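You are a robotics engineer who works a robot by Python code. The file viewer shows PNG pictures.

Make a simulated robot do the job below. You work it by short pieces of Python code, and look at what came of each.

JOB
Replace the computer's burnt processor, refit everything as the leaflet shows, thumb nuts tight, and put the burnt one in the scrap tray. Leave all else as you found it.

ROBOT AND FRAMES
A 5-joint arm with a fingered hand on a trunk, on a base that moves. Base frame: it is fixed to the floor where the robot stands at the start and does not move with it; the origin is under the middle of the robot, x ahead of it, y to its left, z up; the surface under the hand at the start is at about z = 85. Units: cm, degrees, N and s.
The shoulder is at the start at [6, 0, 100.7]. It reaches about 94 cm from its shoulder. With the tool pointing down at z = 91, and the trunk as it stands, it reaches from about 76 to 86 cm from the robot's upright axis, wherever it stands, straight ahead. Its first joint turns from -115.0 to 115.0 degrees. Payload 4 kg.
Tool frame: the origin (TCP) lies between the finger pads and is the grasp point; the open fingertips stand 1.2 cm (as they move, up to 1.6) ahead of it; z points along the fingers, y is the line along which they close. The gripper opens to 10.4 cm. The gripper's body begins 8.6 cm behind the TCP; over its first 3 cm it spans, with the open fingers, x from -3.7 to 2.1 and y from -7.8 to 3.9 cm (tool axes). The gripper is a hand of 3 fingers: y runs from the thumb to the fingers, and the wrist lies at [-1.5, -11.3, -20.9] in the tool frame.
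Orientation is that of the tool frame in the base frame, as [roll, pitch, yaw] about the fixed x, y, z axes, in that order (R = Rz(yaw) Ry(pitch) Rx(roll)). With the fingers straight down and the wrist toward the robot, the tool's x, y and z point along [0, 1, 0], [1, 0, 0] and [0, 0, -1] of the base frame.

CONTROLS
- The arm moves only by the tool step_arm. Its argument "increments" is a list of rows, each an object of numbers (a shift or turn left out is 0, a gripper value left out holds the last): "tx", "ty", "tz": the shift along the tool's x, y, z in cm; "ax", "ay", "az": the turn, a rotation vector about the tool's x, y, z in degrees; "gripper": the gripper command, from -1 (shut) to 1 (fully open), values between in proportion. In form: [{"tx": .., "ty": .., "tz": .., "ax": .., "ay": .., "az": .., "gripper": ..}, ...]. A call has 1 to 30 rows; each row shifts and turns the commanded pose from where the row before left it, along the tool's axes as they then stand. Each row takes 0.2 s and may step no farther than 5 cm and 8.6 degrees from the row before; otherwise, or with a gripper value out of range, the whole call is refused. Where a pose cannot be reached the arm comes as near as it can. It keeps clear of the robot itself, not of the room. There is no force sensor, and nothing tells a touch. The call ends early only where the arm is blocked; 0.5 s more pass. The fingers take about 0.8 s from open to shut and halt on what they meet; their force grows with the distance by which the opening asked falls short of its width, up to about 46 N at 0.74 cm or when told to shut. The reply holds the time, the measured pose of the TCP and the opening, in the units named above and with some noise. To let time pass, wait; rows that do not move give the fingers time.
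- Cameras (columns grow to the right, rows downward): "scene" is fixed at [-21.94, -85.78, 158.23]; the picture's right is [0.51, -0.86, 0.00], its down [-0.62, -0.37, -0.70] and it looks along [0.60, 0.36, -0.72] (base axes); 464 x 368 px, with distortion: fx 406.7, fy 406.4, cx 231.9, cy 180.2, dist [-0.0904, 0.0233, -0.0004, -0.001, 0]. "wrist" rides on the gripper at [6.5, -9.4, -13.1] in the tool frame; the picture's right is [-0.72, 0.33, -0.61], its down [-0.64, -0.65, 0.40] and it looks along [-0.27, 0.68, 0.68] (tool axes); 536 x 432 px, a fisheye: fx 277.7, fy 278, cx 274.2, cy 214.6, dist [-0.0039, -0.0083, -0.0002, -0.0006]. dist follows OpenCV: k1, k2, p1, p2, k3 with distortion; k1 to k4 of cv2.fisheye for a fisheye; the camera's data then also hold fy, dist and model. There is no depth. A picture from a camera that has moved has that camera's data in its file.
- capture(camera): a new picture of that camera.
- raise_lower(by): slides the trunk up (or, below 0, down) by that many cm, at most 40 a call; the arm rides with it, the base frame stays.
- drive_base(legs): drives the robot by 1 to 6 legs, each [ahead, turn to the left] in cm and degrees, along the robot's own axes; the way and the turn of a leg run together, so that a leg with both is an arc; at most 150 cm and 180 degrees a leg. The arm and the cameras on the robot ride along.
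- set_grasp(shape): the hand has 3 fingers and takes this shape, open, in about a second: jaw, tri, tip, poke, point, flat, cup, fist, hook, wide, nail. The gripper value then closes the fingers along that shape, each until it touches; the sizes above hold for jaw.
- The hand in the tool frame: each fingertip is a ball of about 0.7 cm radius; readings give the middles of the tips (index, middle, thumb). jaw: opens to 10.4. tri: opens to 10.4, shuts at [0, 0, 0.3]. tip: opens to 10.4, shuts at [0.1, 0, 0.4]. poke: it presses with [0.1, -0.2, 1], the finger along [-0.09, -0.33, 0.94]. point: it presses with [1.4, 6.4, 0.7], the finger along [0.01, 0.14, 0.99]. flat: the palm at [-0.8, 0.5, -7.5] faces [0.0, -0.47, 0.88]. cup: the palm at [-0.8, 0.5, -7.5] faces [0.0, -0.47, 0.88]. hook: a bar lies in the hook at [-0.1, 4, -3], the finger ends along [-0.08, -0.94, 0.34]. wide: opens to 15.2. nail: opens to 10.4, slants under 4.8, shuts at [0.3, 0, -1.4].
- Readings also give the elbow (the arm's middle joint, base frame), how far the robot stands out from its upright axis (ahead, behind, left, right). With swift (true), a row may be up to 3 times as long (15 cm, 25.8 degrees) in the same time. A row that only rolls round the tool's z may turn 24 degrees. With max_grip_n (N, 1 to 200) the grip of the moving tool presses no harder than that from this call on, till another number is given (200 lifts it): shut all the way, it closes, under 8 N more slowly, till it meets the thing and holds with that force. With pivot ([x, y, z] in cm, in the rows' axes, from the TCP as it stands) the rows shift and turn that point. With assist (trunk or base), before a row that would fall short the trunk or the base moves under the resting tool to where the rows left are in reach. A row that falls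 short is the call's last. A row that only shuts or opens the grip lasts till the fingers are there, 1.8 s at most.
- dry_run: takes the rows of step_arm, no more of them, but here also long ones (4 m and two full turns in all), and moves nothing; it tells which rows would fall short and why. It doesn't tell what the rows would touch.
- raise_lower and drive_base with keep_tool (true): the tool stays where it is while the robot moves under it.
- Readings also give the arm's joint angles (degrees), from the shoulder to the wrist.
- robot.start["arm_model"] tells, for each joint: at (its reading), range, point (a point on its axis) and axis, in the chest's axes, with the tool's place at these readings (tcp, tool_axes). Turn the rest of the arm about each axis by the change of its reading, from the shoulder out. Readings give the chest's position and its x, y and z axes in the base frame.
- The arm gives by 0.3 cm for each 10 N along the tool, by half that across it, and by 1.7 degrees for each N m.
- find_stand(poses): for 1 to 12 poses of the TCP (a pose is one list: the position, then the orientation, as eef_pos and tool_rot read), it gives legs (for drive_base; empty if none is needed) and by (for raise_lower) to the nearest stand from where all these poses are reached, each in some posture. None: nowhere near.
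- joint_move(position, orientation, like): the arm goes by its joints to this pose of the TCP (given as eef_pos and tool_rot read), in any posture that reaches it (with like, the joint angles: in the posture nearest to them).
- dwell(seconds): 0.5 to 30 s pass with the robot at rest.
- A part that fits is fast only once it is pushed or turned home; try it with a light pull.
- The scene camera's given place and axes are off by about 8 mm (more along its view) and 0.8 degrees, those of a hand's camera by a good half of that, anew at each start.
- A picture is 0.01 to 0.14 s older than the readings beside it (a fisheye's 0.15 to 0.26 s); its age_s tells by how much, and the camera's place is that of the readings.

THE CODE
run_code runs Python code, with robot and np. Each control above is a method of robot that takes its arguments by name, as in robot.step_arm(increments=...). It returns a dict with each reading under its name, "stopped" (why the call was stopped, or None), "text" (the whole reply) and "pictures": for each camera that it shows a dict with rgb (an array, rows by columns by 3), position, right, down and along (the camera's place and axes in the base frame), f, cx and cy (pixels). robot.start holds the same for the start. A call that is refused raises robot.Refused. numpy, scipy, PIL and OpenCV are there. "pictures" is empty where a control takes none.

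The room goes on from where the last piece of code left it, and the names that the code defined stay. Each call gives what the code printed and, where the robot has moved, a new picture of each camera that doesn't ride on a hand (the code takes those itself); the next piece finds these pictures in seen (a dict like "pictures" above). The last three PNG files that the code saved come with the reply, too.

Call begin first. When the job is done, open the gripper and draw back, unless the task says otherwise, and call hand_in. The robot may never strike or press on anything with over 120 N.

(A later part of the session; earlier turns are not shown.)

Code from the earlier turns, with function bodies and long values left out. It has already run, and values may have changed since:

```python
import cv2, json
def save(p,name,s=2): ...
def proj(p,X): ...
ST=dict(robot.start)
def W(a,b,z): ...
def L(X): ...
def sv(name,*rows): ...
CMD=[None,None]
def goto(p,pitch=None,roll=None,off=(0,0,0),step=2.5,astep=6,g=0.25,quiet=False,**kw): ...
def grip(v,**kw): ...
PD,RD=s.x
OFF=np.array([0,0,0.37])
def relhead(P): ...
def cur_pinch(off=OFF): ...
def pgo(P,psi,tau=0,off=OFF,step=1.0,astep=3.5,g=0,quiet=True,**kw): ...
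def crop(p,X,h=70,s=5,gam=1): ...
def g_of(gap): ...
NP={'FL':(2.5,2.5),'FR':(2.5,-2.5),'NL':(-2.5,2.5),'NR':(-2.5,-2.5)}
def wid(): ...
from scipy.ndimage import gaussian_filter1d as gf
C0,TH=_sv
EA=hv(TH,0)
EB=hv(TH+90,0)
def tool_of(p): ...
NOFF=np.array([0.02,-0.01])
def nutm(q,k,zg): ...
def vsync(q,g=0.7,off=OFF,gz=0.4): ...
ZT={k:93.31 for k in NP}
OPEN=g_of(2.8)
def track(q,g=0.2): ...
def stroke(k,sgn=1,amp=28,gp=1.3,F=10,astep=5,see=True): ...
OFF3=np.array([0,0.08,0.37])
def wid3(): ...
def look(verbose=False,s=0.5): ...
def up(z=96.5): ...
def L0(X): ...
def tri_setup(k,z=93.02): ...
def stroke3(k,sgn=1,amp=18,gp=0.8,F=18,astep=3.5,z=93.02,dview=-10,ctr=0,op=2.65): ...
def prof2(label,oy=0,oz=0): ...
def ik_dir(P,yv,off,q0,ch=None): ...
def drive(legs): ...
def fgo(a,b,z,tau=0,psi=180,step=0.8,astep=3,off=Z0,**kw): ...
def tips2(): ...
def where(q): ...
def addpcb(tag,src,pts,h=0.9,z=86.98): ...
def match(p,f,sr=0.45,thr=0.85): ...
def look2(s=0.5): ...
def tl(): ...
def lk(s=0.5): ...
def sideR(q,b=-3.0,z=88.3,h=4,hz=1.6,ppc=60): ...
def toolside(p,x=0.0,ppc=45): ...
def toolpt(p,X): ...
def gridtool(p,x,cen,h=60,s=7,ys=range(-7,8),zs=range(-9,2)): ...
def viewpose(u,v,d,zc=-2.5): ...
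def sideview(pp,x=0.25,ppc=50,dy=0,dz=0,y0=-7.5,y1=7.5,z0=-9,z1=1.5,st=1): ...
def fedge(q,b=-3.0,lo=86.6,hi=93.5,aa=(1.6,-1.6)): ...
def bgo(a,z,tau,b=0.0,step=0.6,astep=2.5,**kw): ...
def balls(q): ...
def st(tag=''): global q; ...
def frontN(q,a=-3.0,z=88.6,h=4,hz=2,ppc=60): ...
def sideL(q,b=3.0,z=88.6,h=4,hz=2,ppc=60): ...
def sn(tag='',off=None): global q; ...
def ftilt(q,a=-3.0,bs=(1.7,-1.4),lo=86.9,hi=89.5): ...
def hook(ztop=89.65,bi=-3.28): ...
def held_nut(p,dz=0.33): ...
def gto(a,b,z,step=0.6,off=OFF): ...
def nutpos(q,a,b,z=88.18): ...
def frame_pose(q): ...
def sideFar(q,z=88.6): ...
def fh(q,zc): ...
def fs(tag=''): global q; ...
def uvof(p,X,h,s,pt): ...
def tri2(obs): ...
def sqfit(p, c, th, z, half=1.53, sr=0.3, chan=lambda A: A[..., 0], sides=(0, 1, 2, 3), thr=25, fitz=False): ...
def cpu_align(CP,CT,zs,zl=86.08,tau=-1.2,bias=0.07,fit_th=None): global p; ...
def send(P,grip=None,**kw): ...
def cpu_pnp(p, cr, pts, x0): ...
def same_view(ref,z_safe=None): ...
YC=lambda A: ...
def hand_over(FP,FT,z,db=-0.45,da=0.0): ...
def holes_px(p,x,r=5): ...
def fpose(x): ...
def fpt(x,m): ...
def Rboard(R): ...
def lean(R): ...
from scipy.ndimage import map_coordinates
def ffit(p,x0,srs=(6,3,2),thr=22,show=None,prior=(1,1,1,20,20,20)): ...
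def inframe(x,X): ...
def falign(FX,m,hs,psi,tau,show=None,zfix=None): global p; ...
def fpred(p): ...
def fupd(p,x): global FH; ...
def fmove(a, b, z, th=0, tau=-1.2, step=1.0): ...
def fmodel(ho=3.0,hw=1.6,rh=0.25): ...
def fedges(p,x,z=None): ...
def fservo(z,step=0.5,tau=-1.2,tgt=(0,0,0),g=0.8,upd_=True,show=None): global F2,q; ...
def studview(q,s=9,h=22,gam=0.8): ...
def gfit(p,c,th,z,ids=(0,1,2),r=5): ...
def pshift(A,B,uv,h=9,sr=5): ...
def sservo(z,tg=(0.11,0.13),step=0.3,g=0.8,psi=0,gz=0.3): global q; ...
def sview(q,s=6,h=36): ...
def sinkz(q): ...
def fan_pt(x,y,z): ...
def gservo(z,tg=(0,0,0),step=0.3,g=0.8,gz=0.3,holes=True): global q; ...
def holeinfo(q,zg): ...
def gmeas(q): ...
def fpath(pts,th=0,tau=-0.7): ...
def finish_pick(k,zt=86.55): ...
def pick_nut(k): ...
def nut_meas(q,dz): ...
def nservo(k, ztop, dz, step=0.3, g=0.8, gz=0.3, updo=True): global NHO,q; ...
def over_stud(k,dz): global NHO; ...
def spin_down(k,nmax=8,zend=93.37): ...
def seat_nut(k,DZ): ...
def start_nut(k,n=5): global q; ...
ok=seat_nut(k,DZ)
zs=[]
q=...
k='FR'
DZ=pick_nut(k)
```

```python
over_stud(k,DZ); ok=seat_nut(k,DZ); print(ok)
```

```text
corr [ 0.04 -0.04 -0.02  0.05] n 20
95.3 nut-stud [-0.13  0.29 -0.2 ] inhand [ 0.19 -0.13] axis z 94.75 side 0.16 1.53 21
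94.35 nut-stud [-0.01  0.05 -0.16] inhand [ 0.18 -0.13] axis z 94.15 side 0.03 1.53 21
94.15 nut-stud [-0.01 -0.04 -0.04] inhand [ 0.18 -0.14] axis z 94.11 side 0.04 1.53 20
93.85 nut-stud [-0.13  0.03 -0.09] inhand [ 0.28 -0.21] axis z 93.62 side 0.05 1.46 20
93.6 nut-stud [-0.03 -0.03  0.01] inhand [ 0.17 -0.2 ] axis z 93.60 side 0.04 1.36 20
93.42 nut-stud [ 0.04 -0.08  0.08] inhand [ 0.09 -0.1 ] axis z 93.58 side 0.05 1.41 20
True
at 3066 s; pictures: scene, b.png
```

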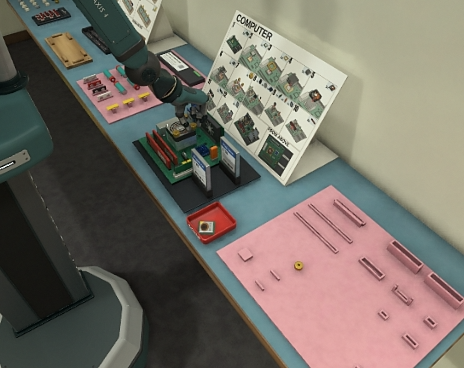

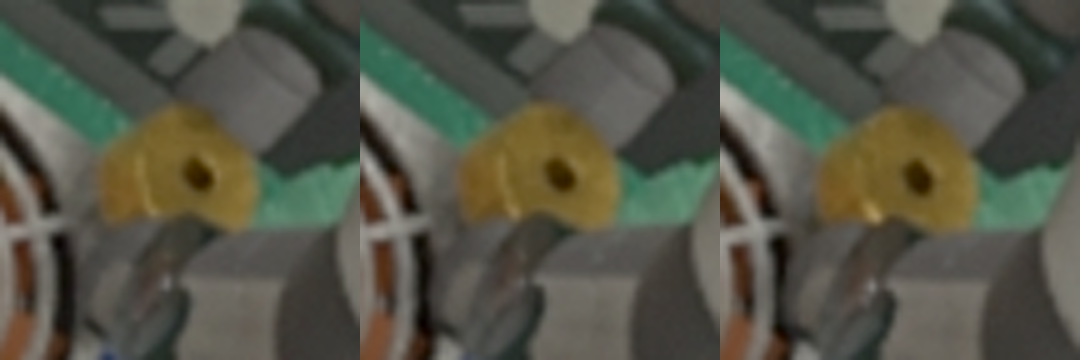

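```python
P=CMD[0]+CMD[1]@OFF; goto(P+[0,0,0.15],PD,RD,off=OFF,step=0.1,g=0,quiet=True)
ok=start_nut(k,6); print(ok)
zs=[]
for i in range(2): m,q=stroke(k,-1,amp=25,F=7,gp=1.35); zs.append(m['z'])
if np.mean(zs)<93.565:
    m,q=spin_down(k); sv('c.png',crop(q,W(*NP[k],93.0),50,8,0.8)[0])
```

```text
{'z': 93.59958299474019, 'e': 0.034518030617089114, 'ph': 8.5, 'amp': 11.1}
FR wid 1.49 1.51 x 0.1 0.0 enderr [ 0.05  0.06 -0.01] | z 93.584 side 0.02 ph -5.3 amp 9 ve [ 0.06 -0.01 -0.08] corr [-0.   -0.04  0.05] n 16
FR wid 1.5 1.51 x -0.08 0.0 enderr [ 0.05  0.09 -0.03] | z 93.600 side 0.02 ph 6.6 amp 10 ve [-0.05  0.   -0.06] corr [ 0.14 -0.02  0.06] n 17
FR wid 1.29 1.29 x -0.01 -0.01 enderr [ 0.14  0.1  -0.17] | z 93.568 side 0.02 ph -11.8 amp 10 ve [ 0.14 -0.02 -0.11] corr [ 0.1  -0.02 -0.06] n 17
FR wid 1.29 1.29 x -0.02 0.04 enderr [ 0.07  0.2  -0.02] | z 93.545 side 0.02 ph 3.3 amp 7 ve [-0.01  0.07 -0.02] corr [-0.02 -0.03 -0.  ] n 18
FR wid 1.23 1.18 x 0.0 0.07 enderr [0.17 0.03 0.05] | z 93.551 side 0.02 ph -13.5 amp 4 ve [ 0.05 -0.01  0.06] corr [-0.01  0.09  0.05] n 18
FR wid 1.45 1.45 x 0.1 0.15 enderr [ 0.08  0.05 -0.05] | z 93.542 side 0.03 ph 1.9 amp 13 ve [ 0.05  0.02 -0.01] corr [0.02 0.03 0.08] n 17
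True
FR wid 1.27 1.27 x 0.04 0.01 enderr [ 0.08  0.18 -0.02] | z 93.527 side 0.02 ph -13.8 amp 7 ve [-0.08  0.07 -0.01] corr [ 0.03 -0.08 -0.07] n 17
FR wid 1.35 1.44 x 0.11 0.11 enderr [0.13 0.06 0.13] | z 93.506 side 0.01 ph 1.0 amp 11 ve [ 0.02 -0.07  0.04] corr [-0.14  0.12 -0.02] n 17
corr [-0.06  0.04 -0.07 -0.01] n 18
[0.15 0.17 0.11]
corr [ 0.08  0.   -0.1  -0.04] n 16
[-0.1  -0.01  0.12] {'z': 93.53117399732515, 'e': 0.0219859459358671, 'ph': 3.1, 'amp': 7.0}
FR orbit -360 r 1.1 | z 93.490 side 0.03 ve [-0.14  0.01  0.04] corr [-0.06  0.06  0.01] n 16
FR orbit -360 r 1.1 | z 93.452 side 0.03 ve [-0.02  0.    0.05] corr [-0.1  -0.05 -0.04] n 16
FR orbit -360 r 1.1 | z 93.394 side 0.02 ve [-0.09 -0.02 -0.16] corr [-0.01  0.01  0.02] n 16
FR orbit -360 r 1.1 | z 93.357 side 0.02 ve [0.04 0.08 0.05] corr [-0.    0.02  0.02] n 16
at 3178 s; pictures: scene, c.png
```

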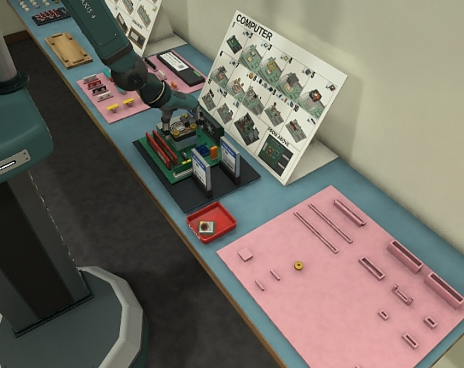

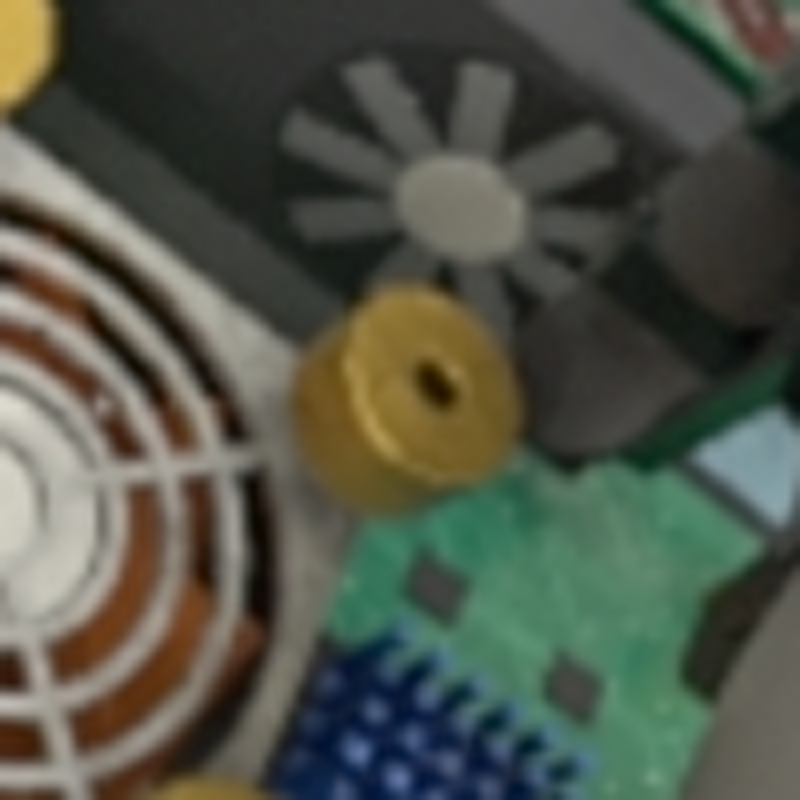

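```python
k='NL'; up(98)
DZ=pick_nut(k)
assert 0.2<DZ<0.62 and 1.0<wid()<1.7
over_stud(k,DZ); ok=seat_nut(k,DZ); print(ok)
```

```text
89.3 [  1.77 -46.98  86.92] [-0.36  0.16  0.6 ]
87.8 [  1.68 -46.97  86.92] [-0.15 -0.04  0.36]
[  1.8  -47.06  86.92] [-0.07  0.01  0.15]
[  1.78 -47.14  86.92] [-0.04 -0.01 -0.02]
wid 1.5 1.5 dz 0.42 held [-0.02  0.03  0.  ] [ 0.13  1.34  0.31  0.11 -1.56  0.15]
corr [ 0.03 -0.07  0.01 -0.02] n 17
95.3 nut-stud [-0.13  0.03 -0.29] inhand [-0.01 -0.16] axis z 94.85 side 0.02 1.34 16
94.35 nut-stud [ 0.   -0.01 -0.1 ] inhand [-0.01 -0.15] axis z 94.26 side 0.00 1.34 17
94.15 nut-stud [ 0.07  0.03 -0.14] inhand [ 0.04 -0.14] axis z 94.04 side 0.07 1.28 18
94.12 nut-stud [ 0.03 -0.06 -0.15] inhand [ 0.05 -0.15] axis z 94.02 side 0.02 1.28 19
94.10000000000001 nut-stud [ 0.09 -0.1  -0.15] inhand [-0.02 -0.13] axis z 94.10 side 0.03 1.28 17
94.08 nut-stud [ 0.03  0.01 -0.16] inhand [ 0.03 -0.14] axis z 93.94 side 0.02 1.41 18
93.85 nut-stud [ 0.01  0.06 -0.  ] inhand [ 0.04 -0.14] axis z 93.83 side 0.06 1.41 18
93.6 nut-stud [-0.02 -0.04  0.  ] inhand [-0.05 -0.16] axis z 93.61 side 0.04 1.55 17
93.42 nut-stud [ 0.05 -0.05  0.08] inhand [-0.06 -0.13] axis z 93.59 side 0.00 1.26 17
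True
at 3218 s; pictures: scene, c.png, b.png
```

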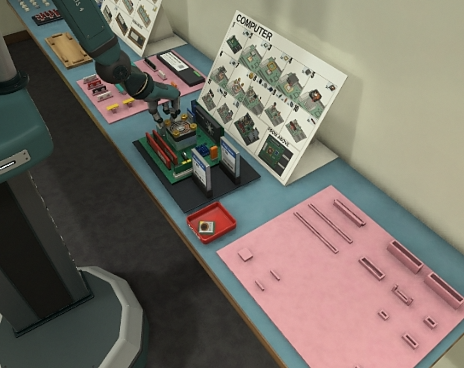

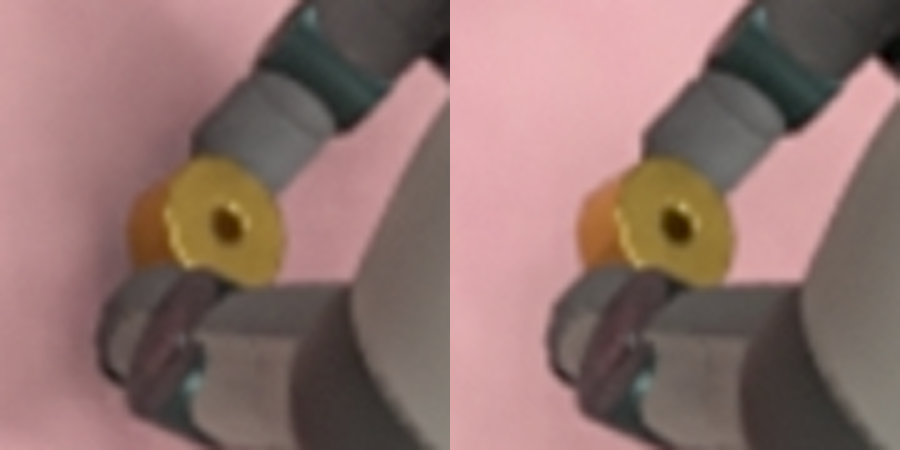

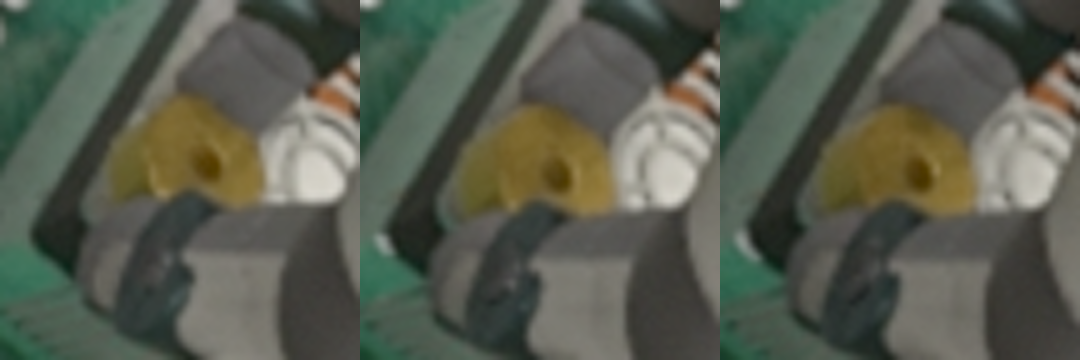

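```python
P=CMD[0]+CMD[1]@OFF; goto(P+[0,0,0.08],PD,RD,off=OFF,step=0.1,g=0,quiet=True)
ok=start_nut(k,6); print(ok)
zs=[]
for i in range(2): m,q=stroke(k,-1,amp=25,F=7,gp=1.35); zs.append(m['z'])
if np.mean(zs)<93.565:
    m,q=spin_down(k); sv('c.png',crop(q,W(*NP[k],93.0),50,8,0.8)[0])
```

```text
{'z': 93.5951508083042, 'e': 0.009630885784928966, 'ph': 14.0, 'amp': 7.3}
NL wid 1.38 1.32 x 0.0 0.04 enderr [ 0.21  0.07 -0.05] | z 93.600 side 0.02 ph -1.2 amp 3 ve [-0.    0.05  0.1 ] corr [-0.08 -0.19  0.13] n 14
NL wid 1.42 1.44 x -0.06 0.08 enderr [0.16 0.14 0.02] | z 93.588 side 0.02 ph 8.3 amp 9 ve [ 0.04 -0.02  0.05] corr [0.02 0.01 0.07] n 13
NL wid 1.33 1.35 x 0.0 -0.05 enderr [ 0.14 -0.05  0.01] | z 93.588 side 0.02 ph -9.2 amp 5 ve [-0.01  0.01  0.1 ] corr [ 0.   -0.06  0.01] n 15
NL wid 1.28 1.25 x 0.0 0.12 enderr [ 0.08  0.14 -0.1 ] | z 93.586 side 0.02 ph 8.0 amp 3 ve [-0.11  0.02 -0.04] corr [-0.04  0.04  0.12] n 14
NL wid 1.38 1.47 x 0.07 0.04 enderr [0.17 0.09 0.09] | z 93.595 side 0.02 ph -10.3 amp 8 ve [0.1  0.   0.08] corr [ 0.02 -0.05  0.04] n 12
NL wid 1.22 1.31 x 0.16 0.12 enderr [ 0.07  0.02 -0.06] | z 93.558 side 0.02 ph 8.0 amp 13 ve [ 0.05 -0.03 -0.02] corr [-0.12 -0.04 -0.01] n 14
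True
NL wid 1.41 1.31 x -0.01 0.15 enderr [-0.    0.07 -0.02] | z 93.557 side 0.02 ph -11.2 amp 7 ve [-0.    0.   -0.02] corr [-0.02 -0.06  0.12] n 14
NL wid 1.27 1.38 x -0.03 0.06 enderr [0.05 0.03 0.08] | z 93.550 side 0.02 ph 6.9 amp 10 ve [-0.04  0.04  0.05] corr [-0.    0.11 -0.08] n 13
corr [ 0.13 -0.02 -0.11  0.11] n 14
[0.11 0.06 0.09]
corr [ 0.06 -0.01 -0.    0.1 ] n 14
[-0.13 -0.02  0.03] {'z': 93.54288892230582, 'e': 0.013903664399329989, 'ph': 6.2, 'amp': 8.2}
NL orbit -360 r 1.1 | z 93.504 side 0.02 ve [-0.03  0.04 -0.05] corr [0.06 0.01 0.  ] n 14
NL orbit -360 r 1.1 | z 93.450 side 0.01 ve [-0.12 -0.06  0.13] corr [-0.08  0.01 -0.02] n 14
NL orbit -360 r 1.1 | z 93.400 side 0.01 ve [ 0.11  0.06 -0.09] corr [ 0.06  0.06 -0.02] n 14
NL orbit -360 r 1.1 | z 93.371 side 0.01 ve [0.02 0.04 0.08] corr [ 0.11 -0.08  0.07] n 14
NL orbit -360 r 1.1 | z 93.360 side 0.01 ve [-0.01 -0.03  0.01] corr [ 0.09 -0.07  0.04] n 14
at 3343 s; pictures: scene, c.png
```

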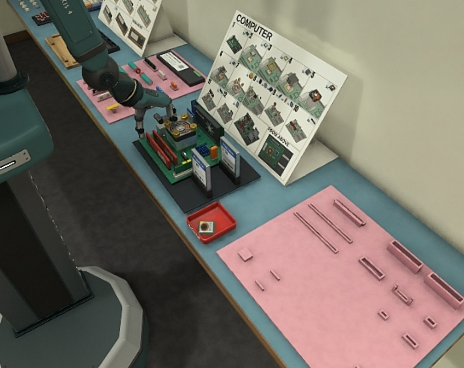

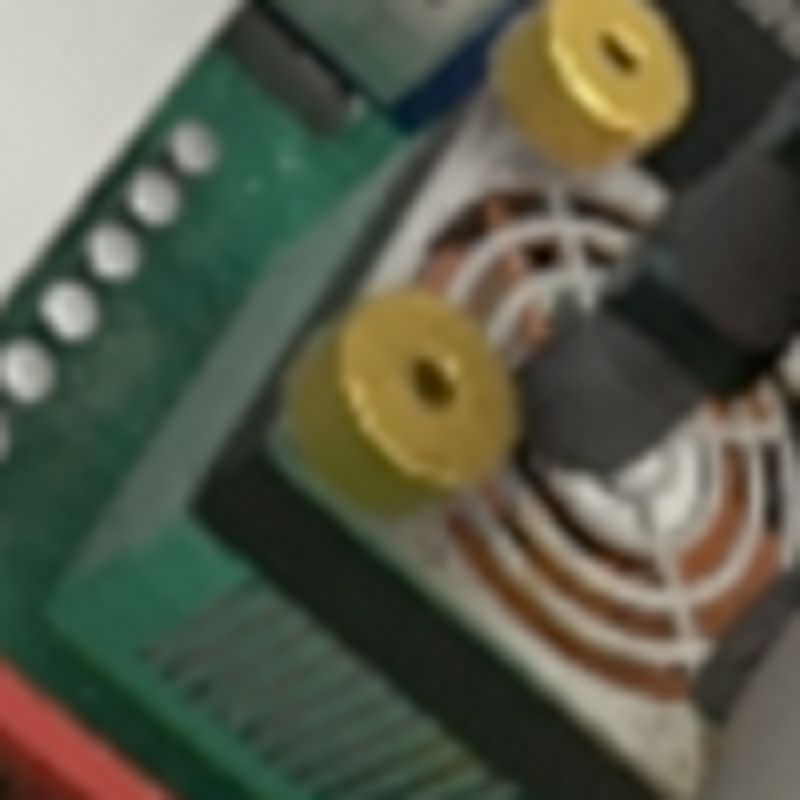

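```python
k='NL'; q=tri_setup(k)
for i in range(4): m,q=stroke3(k,-1,amp=18,gp=0.8,F=18)
sv('c.png',crop(q,W(*NP[k],93.0),50,8,0.8)[0])
```

```text
corr [ 0.18  0.02  0.05 -0.14] n 16
[0.03 0.06 0.1 ]
corr [ 0.03 -0.01 -0.06 -0.02] n 16
[ 0.03 -0.08 -0.02] {'z': 93.37035336223721, 'e': 0.01771951540652653, 'ph': 11.9, 'amp': 8.3}
NL wid 0.88 0.08 x [ 0.89 -0.93 -0.08] [ 0.9  -0.98  0.12] load -0.16 enderr [-0.03  0.05 -0.07] | z 93.362 side 0.01 ph 5.4 (+6) amp 8 ve [ 0.02 -0.08 -0.07] corr [-0.06  0.01 -0.06]
NL wid 1.17 -0.09 x [ 0.83 -0.8  -0.03] [ 0.86 -0.91  0.39] load -0.42 enderr [-0.11  0.15  0.06] | z 93.359 side 0.02 ph -11.6 (+17) amp 8 ve [-0.08 -0.05 -0.01] corr [-0.14 -0.   -0.06]
NL wid 0.92 0.27 x [ 0.85 -1.02  0.21] [ 0.71 -0.96  0.17] load -0.30 enderr [-0.02  0.08 -0.08] | z 93.350 side 0.00 ph -13.7 (+2) amp 9 ve [-0.1   0.13 -0.05] corr [ 0.07 -0.04 -0.04]
NL wid 0.9 0.08 x [ 0.87 -0.96  0.  ] [ 0.79 -0.85  0.42] load -0.45 enderr [ 0.19 -0.11  0.13] | z 93.353 side 0.01 ph 13.7 (+3) amp 7 ve [ 0.03 -0.01 -0.02] corr [-0.06 -0.06  0.02]
at 3391 s; pictures: scene, c.png
```

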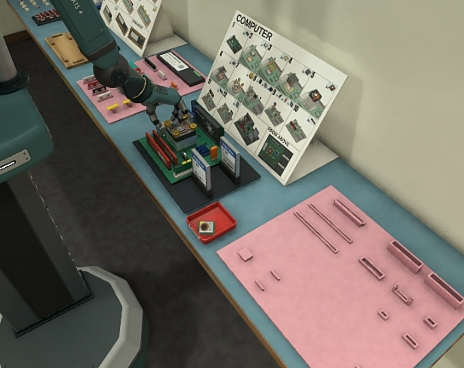

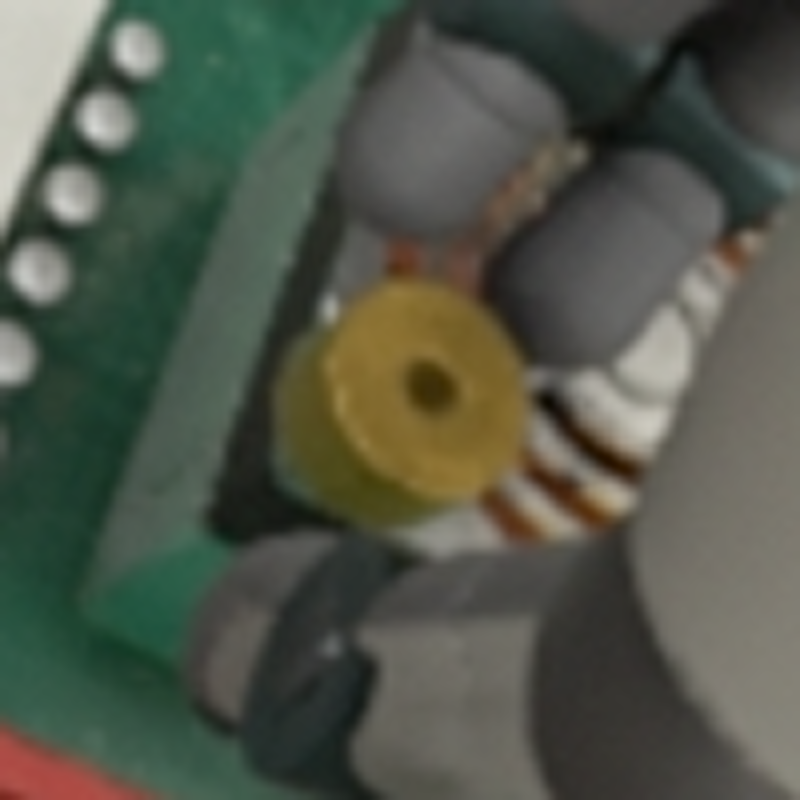

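```python
def dbg_stroke(k,sgn=-1,amps=(-10,0,10),gp=0.8,F=18,z=92.95,pre=1.8):
    global q
    P=W(*(np.array(NP[k])+NOFF),z); h0=relhead(P); pgo(P,h0+sgn*amps[0],off=OFF3,astep=5.5); ims=[]
    def snap(tag):
        global q
        q=lk(0.4); a,R=tool_of(q); ft=np.array(ST['fingertips']); T=np.round([L(a+R@t)-[*NP[k],0] for t in ft],2); m=nutm(q,k,ZT[k])
        print(tag,wid3(),T.tolist(),'ph',m['ph'],m['amp'],'z %.2f'%m['z']); ims.append(crop(q,W(*NP[k],93.1),42,3.6,0.75)[0])
    snap('open'); grip(g_of(pre),max_grip_n=F); grip(g_of(gp),max_grip_n=F); snap('closed')
    for d in amps[1:]:
        pgo(P,h0+sgn*d,off=OFF3,astep=3); snap(d)
    grip(g_of(2.65)); pgo(P,h0-10,off=OFF3,astep=5.5); snap('end'); vsync(q,off=OFF3); track(q)
    sv('c.png',ims)
dbg_stroke(k)
```

```text
Traceback (most recent call last):
  File "code291", line 8, in dbg_stroke
    snap('open'); grip(g_of(pre),max_grip_n=F); grip(g_of(gp),max_grip_n=F); snap('closed')
    ~~~~^^^^^^^^
  File "code291", line 6, in snap
    q=lk(0.4); a,R=tool_of(q); ft=np.array(ST['fingertips']); T=np.round([L(a+R@t)-[*NP[k],0] for t in ft],2); m=nutm(q,k,ZT[k])
  File "code101", line 2, in lk
    rest(s); p=cap(); q=locate(p)
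    ~~~~^^^
  File "code21", line 41, in rest
    def rest(s=0.5): return upd(robot.dwell(seconds=s))
                                ~~~~~~~~~~~^^^^^^^^^^^
Refused: 0.4 is not a number from 0.5 to 30
at 3395 s; pictures: scene
```

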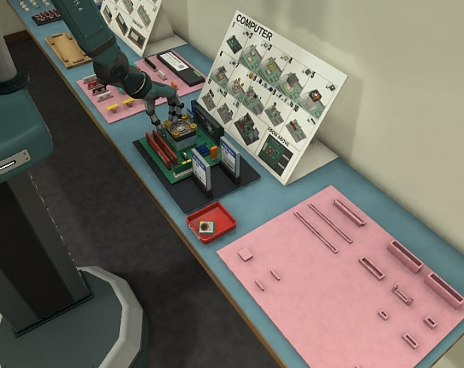

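```python
def dbg_stroke(k,sgn=-1,amps=(-10,0,10),gp=0.8,F=18,z=92.95,pre=1.8):
    global q
    P=W(*(np.array(NP[k])+NOFF),z); h0=relhead(P); pgo(P,h0+sgn*amps[0],off=OFF3,astep=5.5); ims=[]
    def snap(tag):
        global q
        q=lk(0.5); a,R=tool_of(q); ft=np.array(ST['fingertips']); T=np.round([L(a+R@t)-[*NP[k],0] for t in ft],2); m=nutm(q,k,ZT[k])
        print(tag,wid3(),T.tolist(),'ph',m['ph'],m['amp'],'z %.2f'%m['z']); ims.append(crop(q,W(*NP[k],93.1),42,3.6,0.75)[0])
    snap('open'); grip(g_of(pre),max_grip_n=F); grip(g_of(gp),max_grip_n=F); snap('closed')
    for d in amps[1:]:
        pgo(P,h0+sgn*d,off=OFF3,astep=3); snap(d)
    grip(g_of(2.65)); pgo(P,h0-10,off=OFF3,astep=5.5); snap('end'); vsync(q,off=OFF3); track(q)
    sv('c.png',ims)
dbg_stroke(k)
```

```text
open 2.85 [[1.83, 1.38, 92.79], [2.22, -0.32, 93.0], [-2.11, -0.43, 93.0]] ph 10.6 7.0 z 93.32
closed 0.82 [[0.78, 1.08, 92.79], [1.18, -0.63, 93.07], [-1.2, -0.2, 93.1]] ph 2.3 5.1 z 93.09
0 0.81 [[0.88, 0.96, 92.81], [1.03, -0.83, 92.94], [-1.25, -0.17, 92.99]] ph 0.2 4.1 z 93.31
10 0.27 [[0.78, 0.76, 93.01], [0.75, -0.9, 92.85], [-0.83, 0.57, 93.14]] ph 10.5 7.7 z 93.16
end 2.72 [[2.13, 0.56, 92.97], [1.82, -1.31, 92.91], [-2.11, 0.14, 93.0]] ph -6.0 2.6 z 93.35
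at 3404 s; pictures: scene, c.png
```

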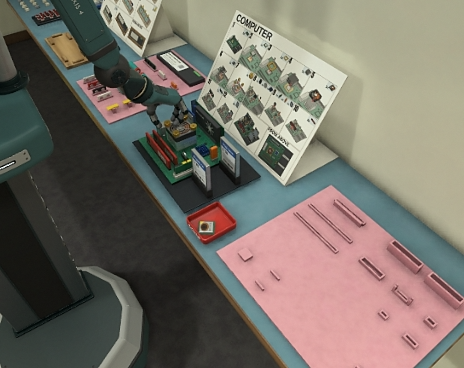

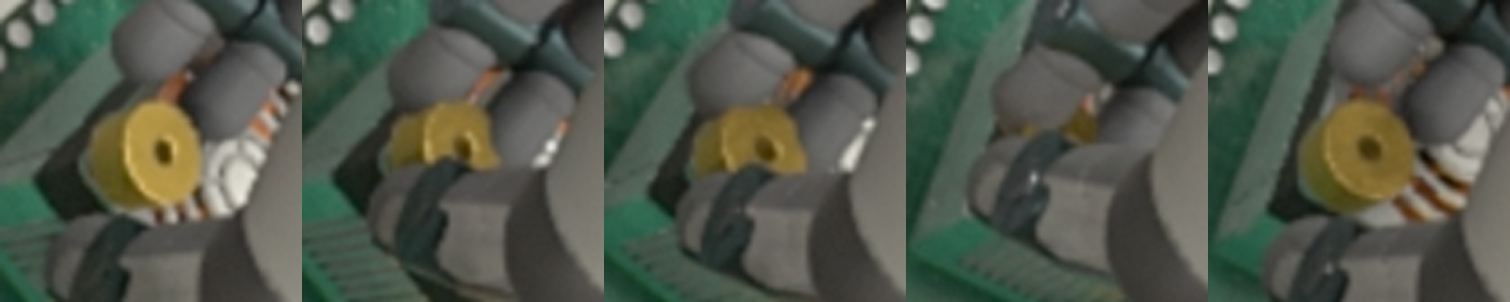

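```python
def nph(k,views=((0,0,-22),(0.7,-1.0,-15),(1.5,-2.0,-8)),z=95.2,verbose=True):
    global q
    X=CMD[0]+CMD[1]@OFF3; P=W(*(np.array(NP[k])+NOFF),z); h0=relhead(P)
    if X[2]<z-0.5:
        _,ps,_=cur_pinch(); pgo(np.array([X[0],X[1],z]),ps,off=OFF3,step=0.7)
    cs=[];zs=[]
    for da,db,dh in views:
        pgo(P+EA*da+EB*db,h0+dh,off=OFF3,astep=5.5); q=lk(0.5); m=nutm(q,k,ZT[k]); cs.append(m['amp']*np.exp(1j*np.radians(m['ph']*12))); zs.append(m['z'])
    c=np.mean(cs); ph=np.degrees(np.angle(c))/12
    if verbose: print(k,'ph %.1f amp %.1f'%(ph,abs(c)),[(round(float(np.degrees(np.angle(c_))/12),1),round(float(abs(c_)),1)) for c_ in cs],'z %.3f'%np.mean(zs))
    return ph,abs(c),np.mean(zs)
nph(k); i1=crop(q,W(*NP[k],93.1),42,6,0.75)[0]
nph(k,views=((2.5,-3.0,0),(4,-3.5,0),(5,-4.5,0))); sv('c.png',[i1,crop(q,W(*NP[k],93.1),42,6,0.75)[0]])
```

```text
NL ph -1.4 amp 5.3 [(-5.9, 8.4), (0.7, 7.9), (2.2, 5.2)] z 93.345
NL ph 2.0 amp 4.3 [(1.2, 6.3), (-1.0, 1.3), (3.5, 6.0)] z 93.391
at 3414 s; pictures: scene, c.png
```

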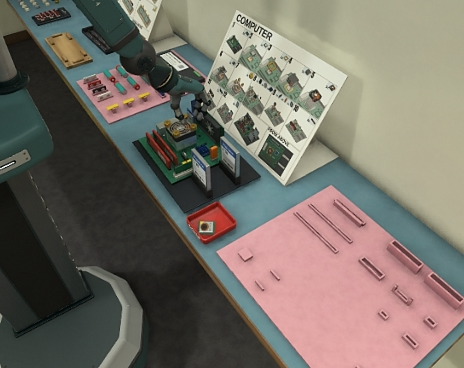

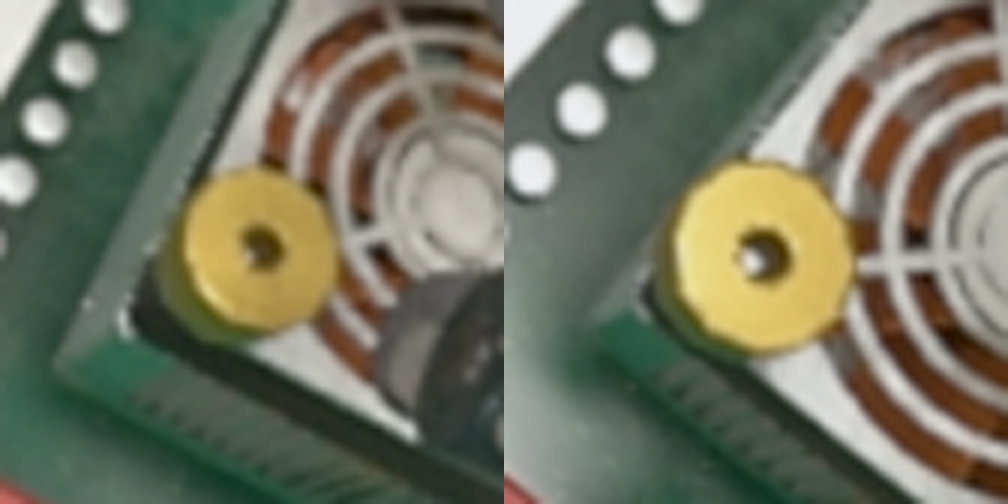

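```python
def facet2(q,k,z=93.35):
    X=W(*(np.array(NP[k])+NOFF),z); t=np.radians(np.arange(0,360,1.5)); rs=np.linspace(0.5,1.25,76); im=q['rgb'].astype(float)
    for it in range(2):
        Pp=X+rs[:,None,None]*(np.cos(t)[None,:,None]*EA+np.sin(t)[None,:,None]*EB); uv=proj(q,Pp.reshape(-1,3))
        A=np.stack([map_coordinates(im[...,c],[uv[:,1],uv[:,0]],order=1).reshape(len(rs),-1) for c in range(3)],-1)
        ref=gf(A[8:20].mean(0),6,axis=0,mode='wrap'); D=np.linalg.norm((A-ref)*[1,1,0.6],axis=-1); G=np.gradient(gf(D,2.0,axis=0),axis=0); G[:22]=0; G[-14:]=0
        i=G.argmax(0); r=np.zeros(len(t)); wt=G.max(0)
        for j in range(len(t)):
            lo,hi=max(0,i[j]-8),i[j]+9; g=np.clip(G[lo:hi,j]-0.4*wt[j],0,None); r[j]=(g*rs[lo:hi]).sum()/(g.sum()+1e-9)
        w=np.clip(wt/np.percentile(wt,70),0,1)**2; B=np.c_[np.ones_like(t),np.cos(t),np.sin(t),np.cos(2*t),np.sin(2*t),np.cos(3*t),np.sin(3*t),np.cos(4*t),np.sin(4*t),np.cos(12*t),np.sin(12*t)]; w2=w.copy()
        for _ in range(6):
            c=np.linalg.lstsq(B*np.sqrt(w2)[:,None],r*np.sqrt(w2),rcond=None)[0]; e=r-B@c; w2=w/(1+(e/0.012)**2)
        X=X+EA*c[1]+EB*c[2]
    return complex(c[-2],c[-1])*1000,c[0]
VIEWS=((5,-4.5,0),(5.6,-4.0,2),(4.6,-5.0,-2))
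def nph(k,views=VIEWS,z=95.4,verbose=True):
    global q
    X=CMD[0]+CMD[1]@OFF3; P=W(*(np.array(NP[k])+NOFF),z if k[0]=='N' else 96.2); h0=relhead(P)
    if X[2]<P[2]-0.5:
        _,ps,_=cur_pinch(); pgo(np.array([X[0],X[1],P[2]]),ps,off=OFF3,step=0.7)
    cs=[]
    for da,db,dh in views:
        Y=P+EA*da+EB*db; pgo(Y,relhead(Y)+dh,off=OFF3,astep=5.5,step=1.5); q=lk(0.5); cs.append(facet2(q,k)[0])
    c=np.mean(cs); ph=np.degrees(np.angle(c))/12
    if verbose: print(k,'ph %.1f amp %.1f'%(ph,abs(c)),[(round(float(np.degrees(np.angle(c_))/12),1),round(float(abs(c_)),1)) for c_ in cs])
    return ph
nph(k); nph(k); print({kk:(round(np.degrees(np.angle(facet2(q,kk)[0]))/12,1),round(abs(facet2(q,kk)[0]),1)) for kk in NP}); save(q,'w0.png',1.6)
```

```text
NL ph 0.9 amp 12.4 [(1.0, 14.1), (0.6, 11.9), (1.2, 11.2)]
NL ph 0.7 amp 12.8 [(0.5, 13.9), (-0.2, 12.9), (1.8, 12.2)]
{'FL': (np.float64(-14.3), 8.2), 'FR': (np.float64(-3.8), 3.9), 'NL': (np.float64(1.8), 12.2), 'NR': (np.float64(-12.7), 11.3)}
at 3421 s; pictures: scene, w0.png
```

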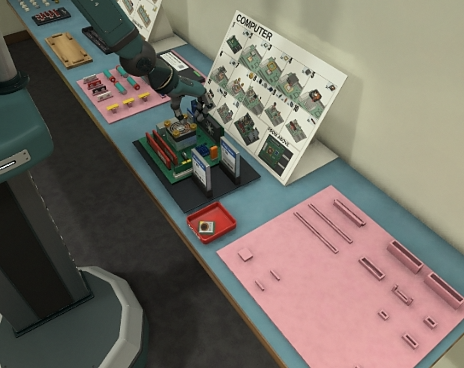

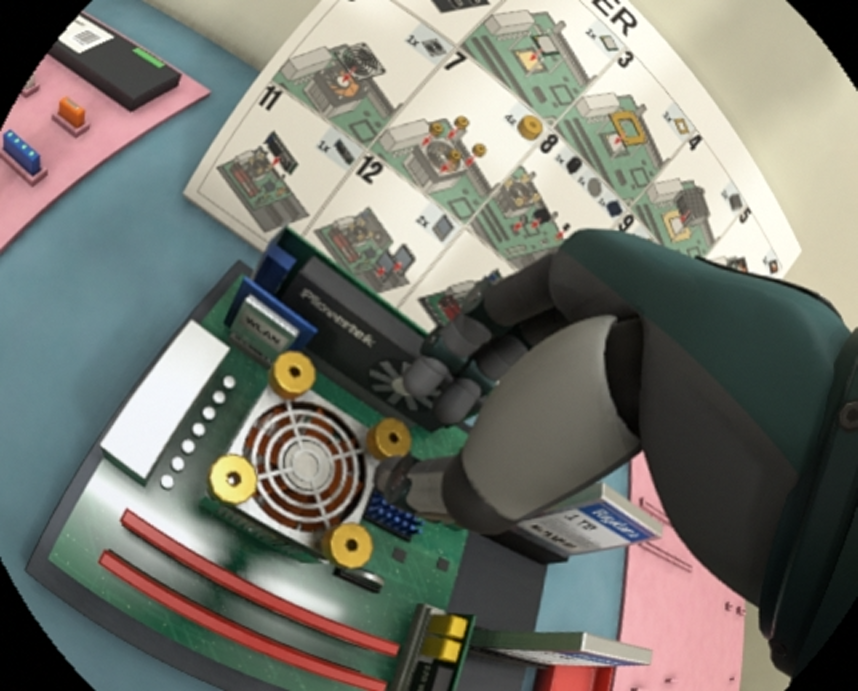

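```python
PH2={'NL':0.8}
def tstroke(k,amp=10,gp=0.8,F=18,z=92.98,n=1,sgn=-1,ctr=0):
    global q
    P=W(*(np.array(NP[k])+NOFF),z); h0=relhead(P)+ctr; X=CMD[0]+CMD[1]@OFF3
    if X[2]>z+0.5:
        pgo(np.array([P[0],P[1],X[2]]),h0-sgn*amp,off=OFF3,astep=5.5,step=1.5); pgo(P+[0,0,1.3],h0-sgn*amp,off=OFF3,step=0.8)
        q=look(); vsync(q,0.8,OFF3); track(q,0.2)
    for i in range(n):
        pgo(P,h0-sgn*amp,off=OFF3,astep=5.5,step=0.5)
        if i==0: q=look(); e0=vsync(q,0.6,OFF3); track(q,0.2); pgo(P,h0-sgn*amp,off=OFF3)
        grip(g_of(1.8),max_grip_n=F); grip(g_of(gp),max_grip_n=F); w1=wid3()
        pgo(P,h0+sgn*amp,off=OFF3,astep=2.5); w2=wid3(); ft=np.array(ST['fingertips'])
        grip(g_of(2.65))
    ph=nph(k,verbose=False); d=(sgn*(ph-PH2.get(k,ph))+4)%30-4; PH2[k]=ph
    print(k,'amp',amp,'F',F,'wid',w1,w2,'x',ft[:,0],'e0',e0,'| ph %.1f turned %.1f'%(ph,d),'corr',q['corr'][[0,1,5]]); return d
for i in range(3): tstroke('NL')
```

```text
NL amp 10 F 18 wid 0.84 0.8 x [ 0.86 -0.86 -0.25] e0 [-0.06  0.   -0.05] | ph 0.2 turned 0.6 corr [-0.15  0.13  0.04]
NL amp 10 F 18 wid 0.88 0.88 x [ 0.94 -0.9  -0.03] e0 [ 0.04 -0.04  0.08] | ph -2.1 turned 2.3 corr [ 0.03 -0.11  0.01]
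NL amp 10 F 18 wid 0.52 0.61 x [ 0.75 -0.88 -0.12] e0 [-0.14 -0.03 -0.04] | ph -2.1 turned 0.0 corr [-0.    0.05  0.06]
at 3469 s; pictures: scene
```

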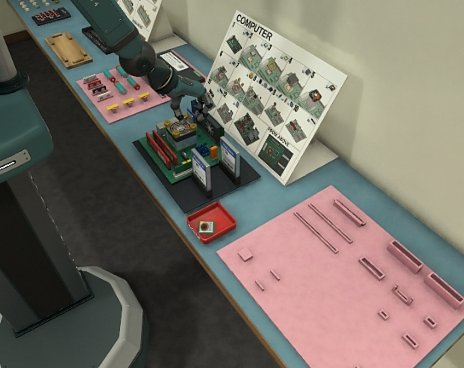

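```python
print(L0(C0),TH)
tstroke('NL',amp=17,F=18); tstroke('NL',amp=17,F=18); tstroke('NL',amp=17,F=26,gp=0.8); print(L0(C0),TH)
```

```text
[-0.01 -0.84  0.  ] -25.97938778641011
NL amp 17 F 18 wid 1.02 0.96 x [ 0.82 -0.96  0.14] e0 [-0.03  0.02  0.  ] | ph 8.4 turned 19.5 corr [-0.1   0.04  0.05]
NL amp 17 F 18 wid 1.0 0.87 x [ 0.83 -0.98 -0.01] e0 [-0.1   0.02 -0.07] | ph 6.8 turned 1.6 corr [ 0.   -0.11  0.11]
NL amp 17 F 26 wid 0.81 0.65 x [ 0.84 -0.85  0.08] e0 [-0.01 -0.12  0.02] | ph 7.0 turned -0.2 corr [-0.16 -0.04  0.1 ]
[-0.01 -0.88  0.  ] -25.925749701215423
at 3519 s; pictures: scene
```

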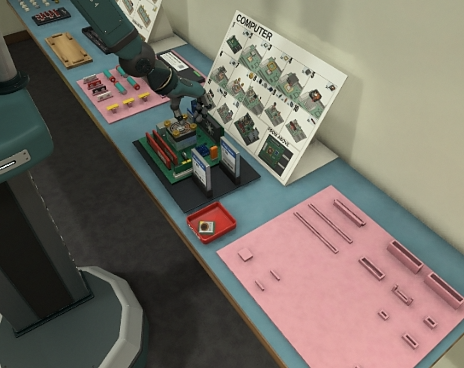

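```python
k='NR'; PH2[k]=nph(k)
tstroke(k,amp=4); tstroke(k,amp=7); tstroke(k,amp=10)
```

```text
NR ph -13.0 amp 11.7 [(-13.5, 12.1), (-12.8, 12.1), (-12.8, 11.0)]
NR amp 4 F 18 wid 0.98 0.71 x [ 0.86 -0.89 -0.01] e0 [ 0.06 -0.11 -0.02] | ph 12.0 turned 5.0 corr [ 0.01 -0.09  0.01]
NR amp 7 F 18 wid 0.57 0.61 x [ 0.81 -0.92  0.14] e0 [-0.06  0.04 -0.02] | ph 9.8 turned 2.2 corr [0.02 0.01 0.11]
NR amp 10 F 18 wid 0.96 0.85 x [ 0.92 -0.99 -0.03] e0 [-0.04  0.08  0.03] | ph 3.0 turned 6.8 corr [-0.06 -0.07  0.07]
at 3567 s; pictures: scene
```

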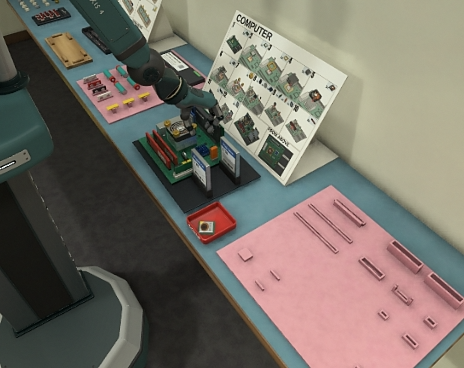

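```python
def tstroke(k,amp=10,gp=0.8,F=18,z=92.98,n=1,sgn=-1,ctr=0,astep=2.5):
    global q
    P=W(*(np.array(NP[k])+NOFF),z); h0=relhead(P)+ctr; X=CMD[0]+CMD[1]@OFF3
    if X[2]>z+0.5:
        pgo(np.array([P[0],P[1],X[2]]),h0-sgn*amp,off=OFF3,astep=5.5,step=1.5); pgo(P+[0,0,1.3],h0-sgn*amp,off=OFF3,step=0.8)
        q=look(); vsync(q,0.8,OFF3); track(q,0.2)
    for i in range(n):
        pgo(P,h0-sgn*amp,off=OFF3,astep=5.5,step=0.5)
        if i==0: q=look(); e0=vsync(q,0.6,OFF3); track(q,0.2); pgo(P,h0-sgn*amp,off=OFF3)
        grip(g_of(1.8),max_grip_n=F); grip(g_of(gp),max_grip_n=F); w1=wid3(); x1=np.array(ST['fingertips'])[:,0]
        pgo(P,h0+sgn*amp,off=OFF3,astep=astep); w2=wid3(); ft=np.array(ST['fingertips'])
        grip(g_of(2.65))
    ph=nph(k,verbose=False); d=(sgn*(ph-PH2.get(k,ph))+4)%30-4; PH2[k]=ph
    print(k,'amp',amp,'F',F,'as',astep,'wid',w1,w2,'x',x1,ft[:,0],'| ph %.1f turned %.1f'%(ph,d),'corr',q['corr'][[0,1,5]]); return d
for F,ast in [(18,3.5),(18,6),(26,6),(26,6)]: tstroke('NR',amp=13,F=F,astep=ast)
```

```text
NR amp 13 F 18 as 3.5 wid 0.42 0.44 x [ 0.84 -0.99 -0.06] [ 0.84 -0.95  0.1 ] | ph -0.4 turned 3.4 corr [-0.04 -0.18 -0.05]
NR amp 13 F 18 as 6 wid 0.34 0.19 x [ 0.78 -0.97  0.1 ] [ 0.92 -0.93  0.04] | ph 4.4 turned 25.2 corr [-0.08 -0.04 -0.05]
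NR amp 13 F 26 as 6 wid 0.76 0.84 x [ 0.81 -0.96  0.19] [ 0.81 -0.96  0.03] | ph -11.5 turned 15.9 corr [ 0.06  0.01 -0.03]
NR amp 13 F 26 as 6 wid 0.77 0.76 x [ 0.93 -0.86 -0.09] [ 0.93 -1.06  0.12] | ph 12.3 turned 6.2 corr [-0.01 -0.05  0.04]
at 3628 s; pictures: scene
```

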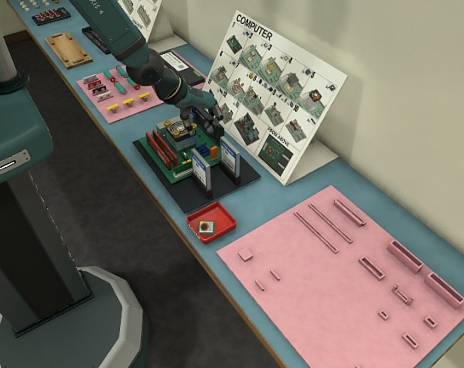

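```python
def tighten(k,nmax=8,F=26,amp=13,z=92.93,astep=5,need=3,tol=1.8):
    small=0
    for i in range(nmax):
        d=tstroke(k,amp=amp,F=F,astep=astep,z=z)
        small=small+1 if abs(d)<tol else 0
        if small>=need: return True
    return False
print(tighten('NR',7)); print(L0(C0),TH)
```

```text
NR amp 13 F 26 as 5 wid -0.21 0.68 x [ 0.94 -1.04  0.31] [ 0.88 -0.75 -0.06] | ph -13.7 turned 25.9 corr [-0.11 -0.05  0.03]
NR amp 13 F 26 as 5 wid -0.62 -0.18 x [ 0.9  -0.87  0.12] [ 0.89 -0.89 -0.23] | ph -12.5 turned -1.2 corr [ 0.    0.02 -0.02]
NR amp 13 F 26 as 5 wid 0.18 0.54 x [ 0.87 -0.98  0.09] [ 0.95 -0.91 -0.06] | ph -1.4 turned 18.9 corr [-0.04  0.05 -0.03]
NR amp 13 F 26 as 5 wid -0.13 0.29 x [ 0.95 -1.02 -0.07] [ 0.99 -1.02 -0.14] | ph -8.6 turned 7.2 corr [0.04 0.04 0.1 ]
NR amp 13 F 26 as 5 wid -0.84 0.22 x [ 0.9  -0.97  0.45] [ 0.94 -0.87  0.07] | ph -3.5 turned 24.9 corr [-0.1  -0.01  0.03]
NR amp 13 F 26 as 5 wid -0.35 0.35 x [ 0.91 -0.98  0.52] [ 0.94 -0.86 -0.05] | ph 9.5 turned 17.1 corr [ 0.04 -0.02  0.08]
NR amp 13 F 26 as 5 wid -0.31 0.53 x [ 0.82 -0.98  0.13] [ 0.68 -0.88 -0.02] | ph -14.9 turned 24.4 corr [-0.13  0.02  0.06]
False
[ 0.06 -0.84  0.  ] -26.010107009027045
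at 3738 s; pictures: scene
```

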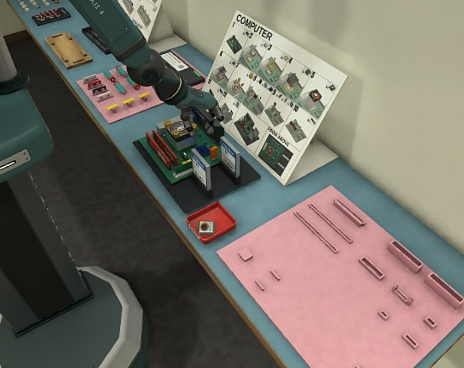

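```python
def close_test(k,F,z,gp=0.8,pre=1.8):
    global q
    P=W(*(np.array(NP[k])+NOFF),z); h0=relhead(P); X=CMD[0]+CMD[1]@OFF3
    pgo(np.array([P[0],P[1],X[2]]),h0,off=OFF3,astep=5.5,step=1.5); pgo(P+[0,0,1.3],h0,off=OFF3,step=0.8); q=look(); vsync(q,0.8,OFF3); track(q,0.2)
    pgo(P,h0,off=OFF3,step=0.5); q=look(); vsync(q,0.6,OFF3); pgo(P,h0,off=OFF3)
    out=[]
    for g_ in (pre,gp):
        grip(g_of(g_),max_grip_n=F); q=lk(); a,R=tool_of(q); T=np.array([L(a+R@t)-[*NP[k],0] for t in np.array(ST['fingertips'])]); out.append((wid3(),np.round(np.linalg.norm(T[:,:2],axis=1),2).tolist(),np.round(T[:,2],2).tolist()))
    im=crop(q,W(*NP[k],93.1),42,4,0.75)[0]; grip(g_of(2.65))
    ph=nph(k,verbose=False); d=(-(ph-PH2[k])+15)%30-15; PH2[k]=ph; print('F',F,'z',z,out,'turned %.1f'%d); return im
ims=[close_test('NR',F,z) for F,z in [(8,93.05),(12,93.05),(18,93.05),(18,93.2)]]; sv('c.png',ims)
```

```text
F 8 z 93.05 [(1.9, [1.73, 1.77, 1.79], [92.86, 92.92, 93.14]), (1.2, [1.49, 1.56, 1.33], [92.99, 92.9, 93.1])] turned -0.1
F 12 z 93.05 [(1.99, [1.72, 1.83, 1.84], [92.94, 93.02, 93.12]), (0.95, [1.38, 1.4, 1.28], [92.95, 93.04, 93.15])] turned -0.2
F 18 z 93.05 [(1.93, [1.84, 1.83, 1.72], [93.12, 93.08, 93.18]), (1.07, [1.41, 1.41, 1.36], [93.18, 93.19, 93.24])] turned -0.1
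F 18 z 93.2 [(2.0, [1.8, 1.8, 1.81], [93.03, 93.14, 93.17]), (0.99, [1.43, 1.57, 1.2], [93.17, 93.19, 93.29])] turned -0.0
at 3796 s; pictures: scene, c.png
```

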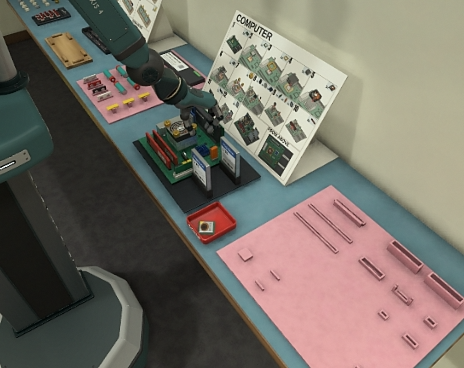

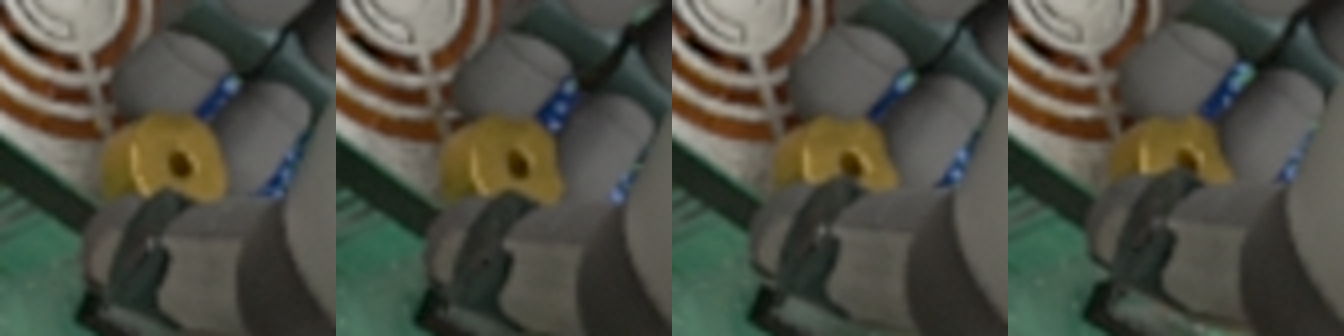

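```python
def cstroke(k,a0=6,a1=-14,F=18,z=93.1,gp=0.8,astep=3.4,seg=2,meas=True):
    global q
    P=W(*(np.array(NP[k])+NOFF),z); h0=relhead(P); X=CMD[0]+CMD[1]@OFF3
    if X[2]>z+0.5:
        pgo(np.array([P[0],P[1],X[2]]),h0+a0,off=OFF3,astep=5.5,step=1.5); pgo(P+[0,0,1.3],h0+a0,off=OFF3,step=0.8); q=look(); vsync(q,0.8,OFF3); track(q,0.2)
    for it in range(4):
        P=W(*(np.array(NP[k])+NOFF),z); pgo(P,h0+a0,off=OFF3,step=0.5,astep=5.5); q=look(); a,R=tool_of(q); e=a+R@OFF3-P
        if np.linalg.norm(e[:2])<0.1 and abs(e[2])<0.12: break
        vsync(q,0.6,OFF3,0.5)
    grip(g_of(1.8),max_grip_n=F); grip(g_of(gp),max_grip_n=F); log=[(wid3(),ST['fingertips'][2][0])]; done=0
    if wid3()>0.7:
        for s in range(1,seg+1):
            pgo(P,h0+a0+(a1-a0)*s/seg,off=OFF3,astep=astep); log.append((wid3(),ST['fingertips'][2][0])); done=(a0-a1)*s/seg
            if wid3()<0.6: break
    grip(g_of(2.65))
    if not meas: print(k,log,done); return None,done
    ph=nph(k,verbose=False); d=(-(ph-PH2[k])+5)%30-5; PH2[k]=ph
    print(k,'F',F,'stroke',done,log,'| ph %.1f turned %.1f'%(ph,d),'corr',q['corr'][[0,1,5]]); return d,done
for i in range(4): cstroke('NR')
```

```text
NR F 18 stroke 20.0 [(0.95, -0.03), (1.02, -0.03), (0.91, -0.1)] | ph -14.2 turned -0.3 corr [ 0.05 -0.04  0.03]
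NR F 18 stroke 20.0 [(0.99, -0.06), (0.98, -0.06), (0.95, 0.02)] | ph -14.5 turned 0.3 corr [0.1  0.03 0.  ]
NR F 18 stroke 20.0 [(1.02, 0.02), (0.9, -0.01), (0.88, 0.05)] | ph 14.9 turned 0.6 corr [0.05 0.08 0.07]
NR F 18 stroke 20.0 [(1.04, 0.15), (0.9, 0.02), (0.81, -0.07)] | ph 14.7 turned 0.2 corr [-0.05 -0.07 -0.06]
at 3854 s; pictures: scene
```

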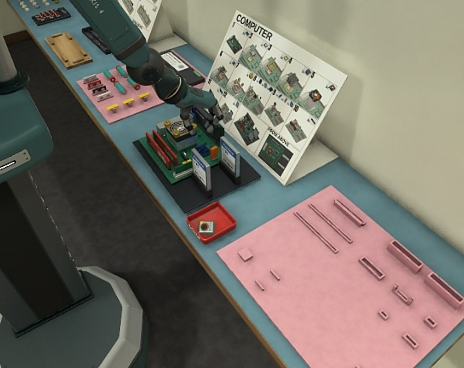

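```python
def allpics():
    out=[]
    def walk(nm,v,d):
        if isinstance(v,dict) and 'rgb' in v: out.append((nm,v))
        elif d<2 and isinstance(v,dict):
            for kk,vv in v.items(): walk('%s[%r]'%(nm,kk),vv,d+1)
        elif d<2 and isinstance(v,(list,tuple)) and len(v)<200:
            for i,vv in enumerate(v): walk('%s[%d]'%(nm,i),vv,d+1)
    for nm,v in list(globals().items()):
        if not nm.startswith('_'): walk(nm,v,0)
    return out
AP=[(n,v) for n,v in allpics() if v['rgb'].shape[1]==536 and np.linalg.norm(L(v['position'])[:2])<25]
print(len(AP)); 
th=[]
for n,v in AP:
    try:
        im=crop(v,W(0,0,92.5),70,1.1,0.8)[0]
        if im.shape[:2]!=(154,154): im=cv2.resize(im,(154,154))
    except Exception as e: im=np.zeros((154,154,3),np.uint8)
    im=im.copy(); cv2.putText(im,n[:18],(2,12),cv2.FONT_HERSHEY_SIMPLEX,0.42,(255,0,0),1); th.append(im)
while len(th)%10: th.append(np.zeros((154,154,3),np.uint8))
sv('c.png',*[th[i:i+10] for i in range(0,len(th),10)])
```

```text
95
at 3854 s; pictures: c.png
```

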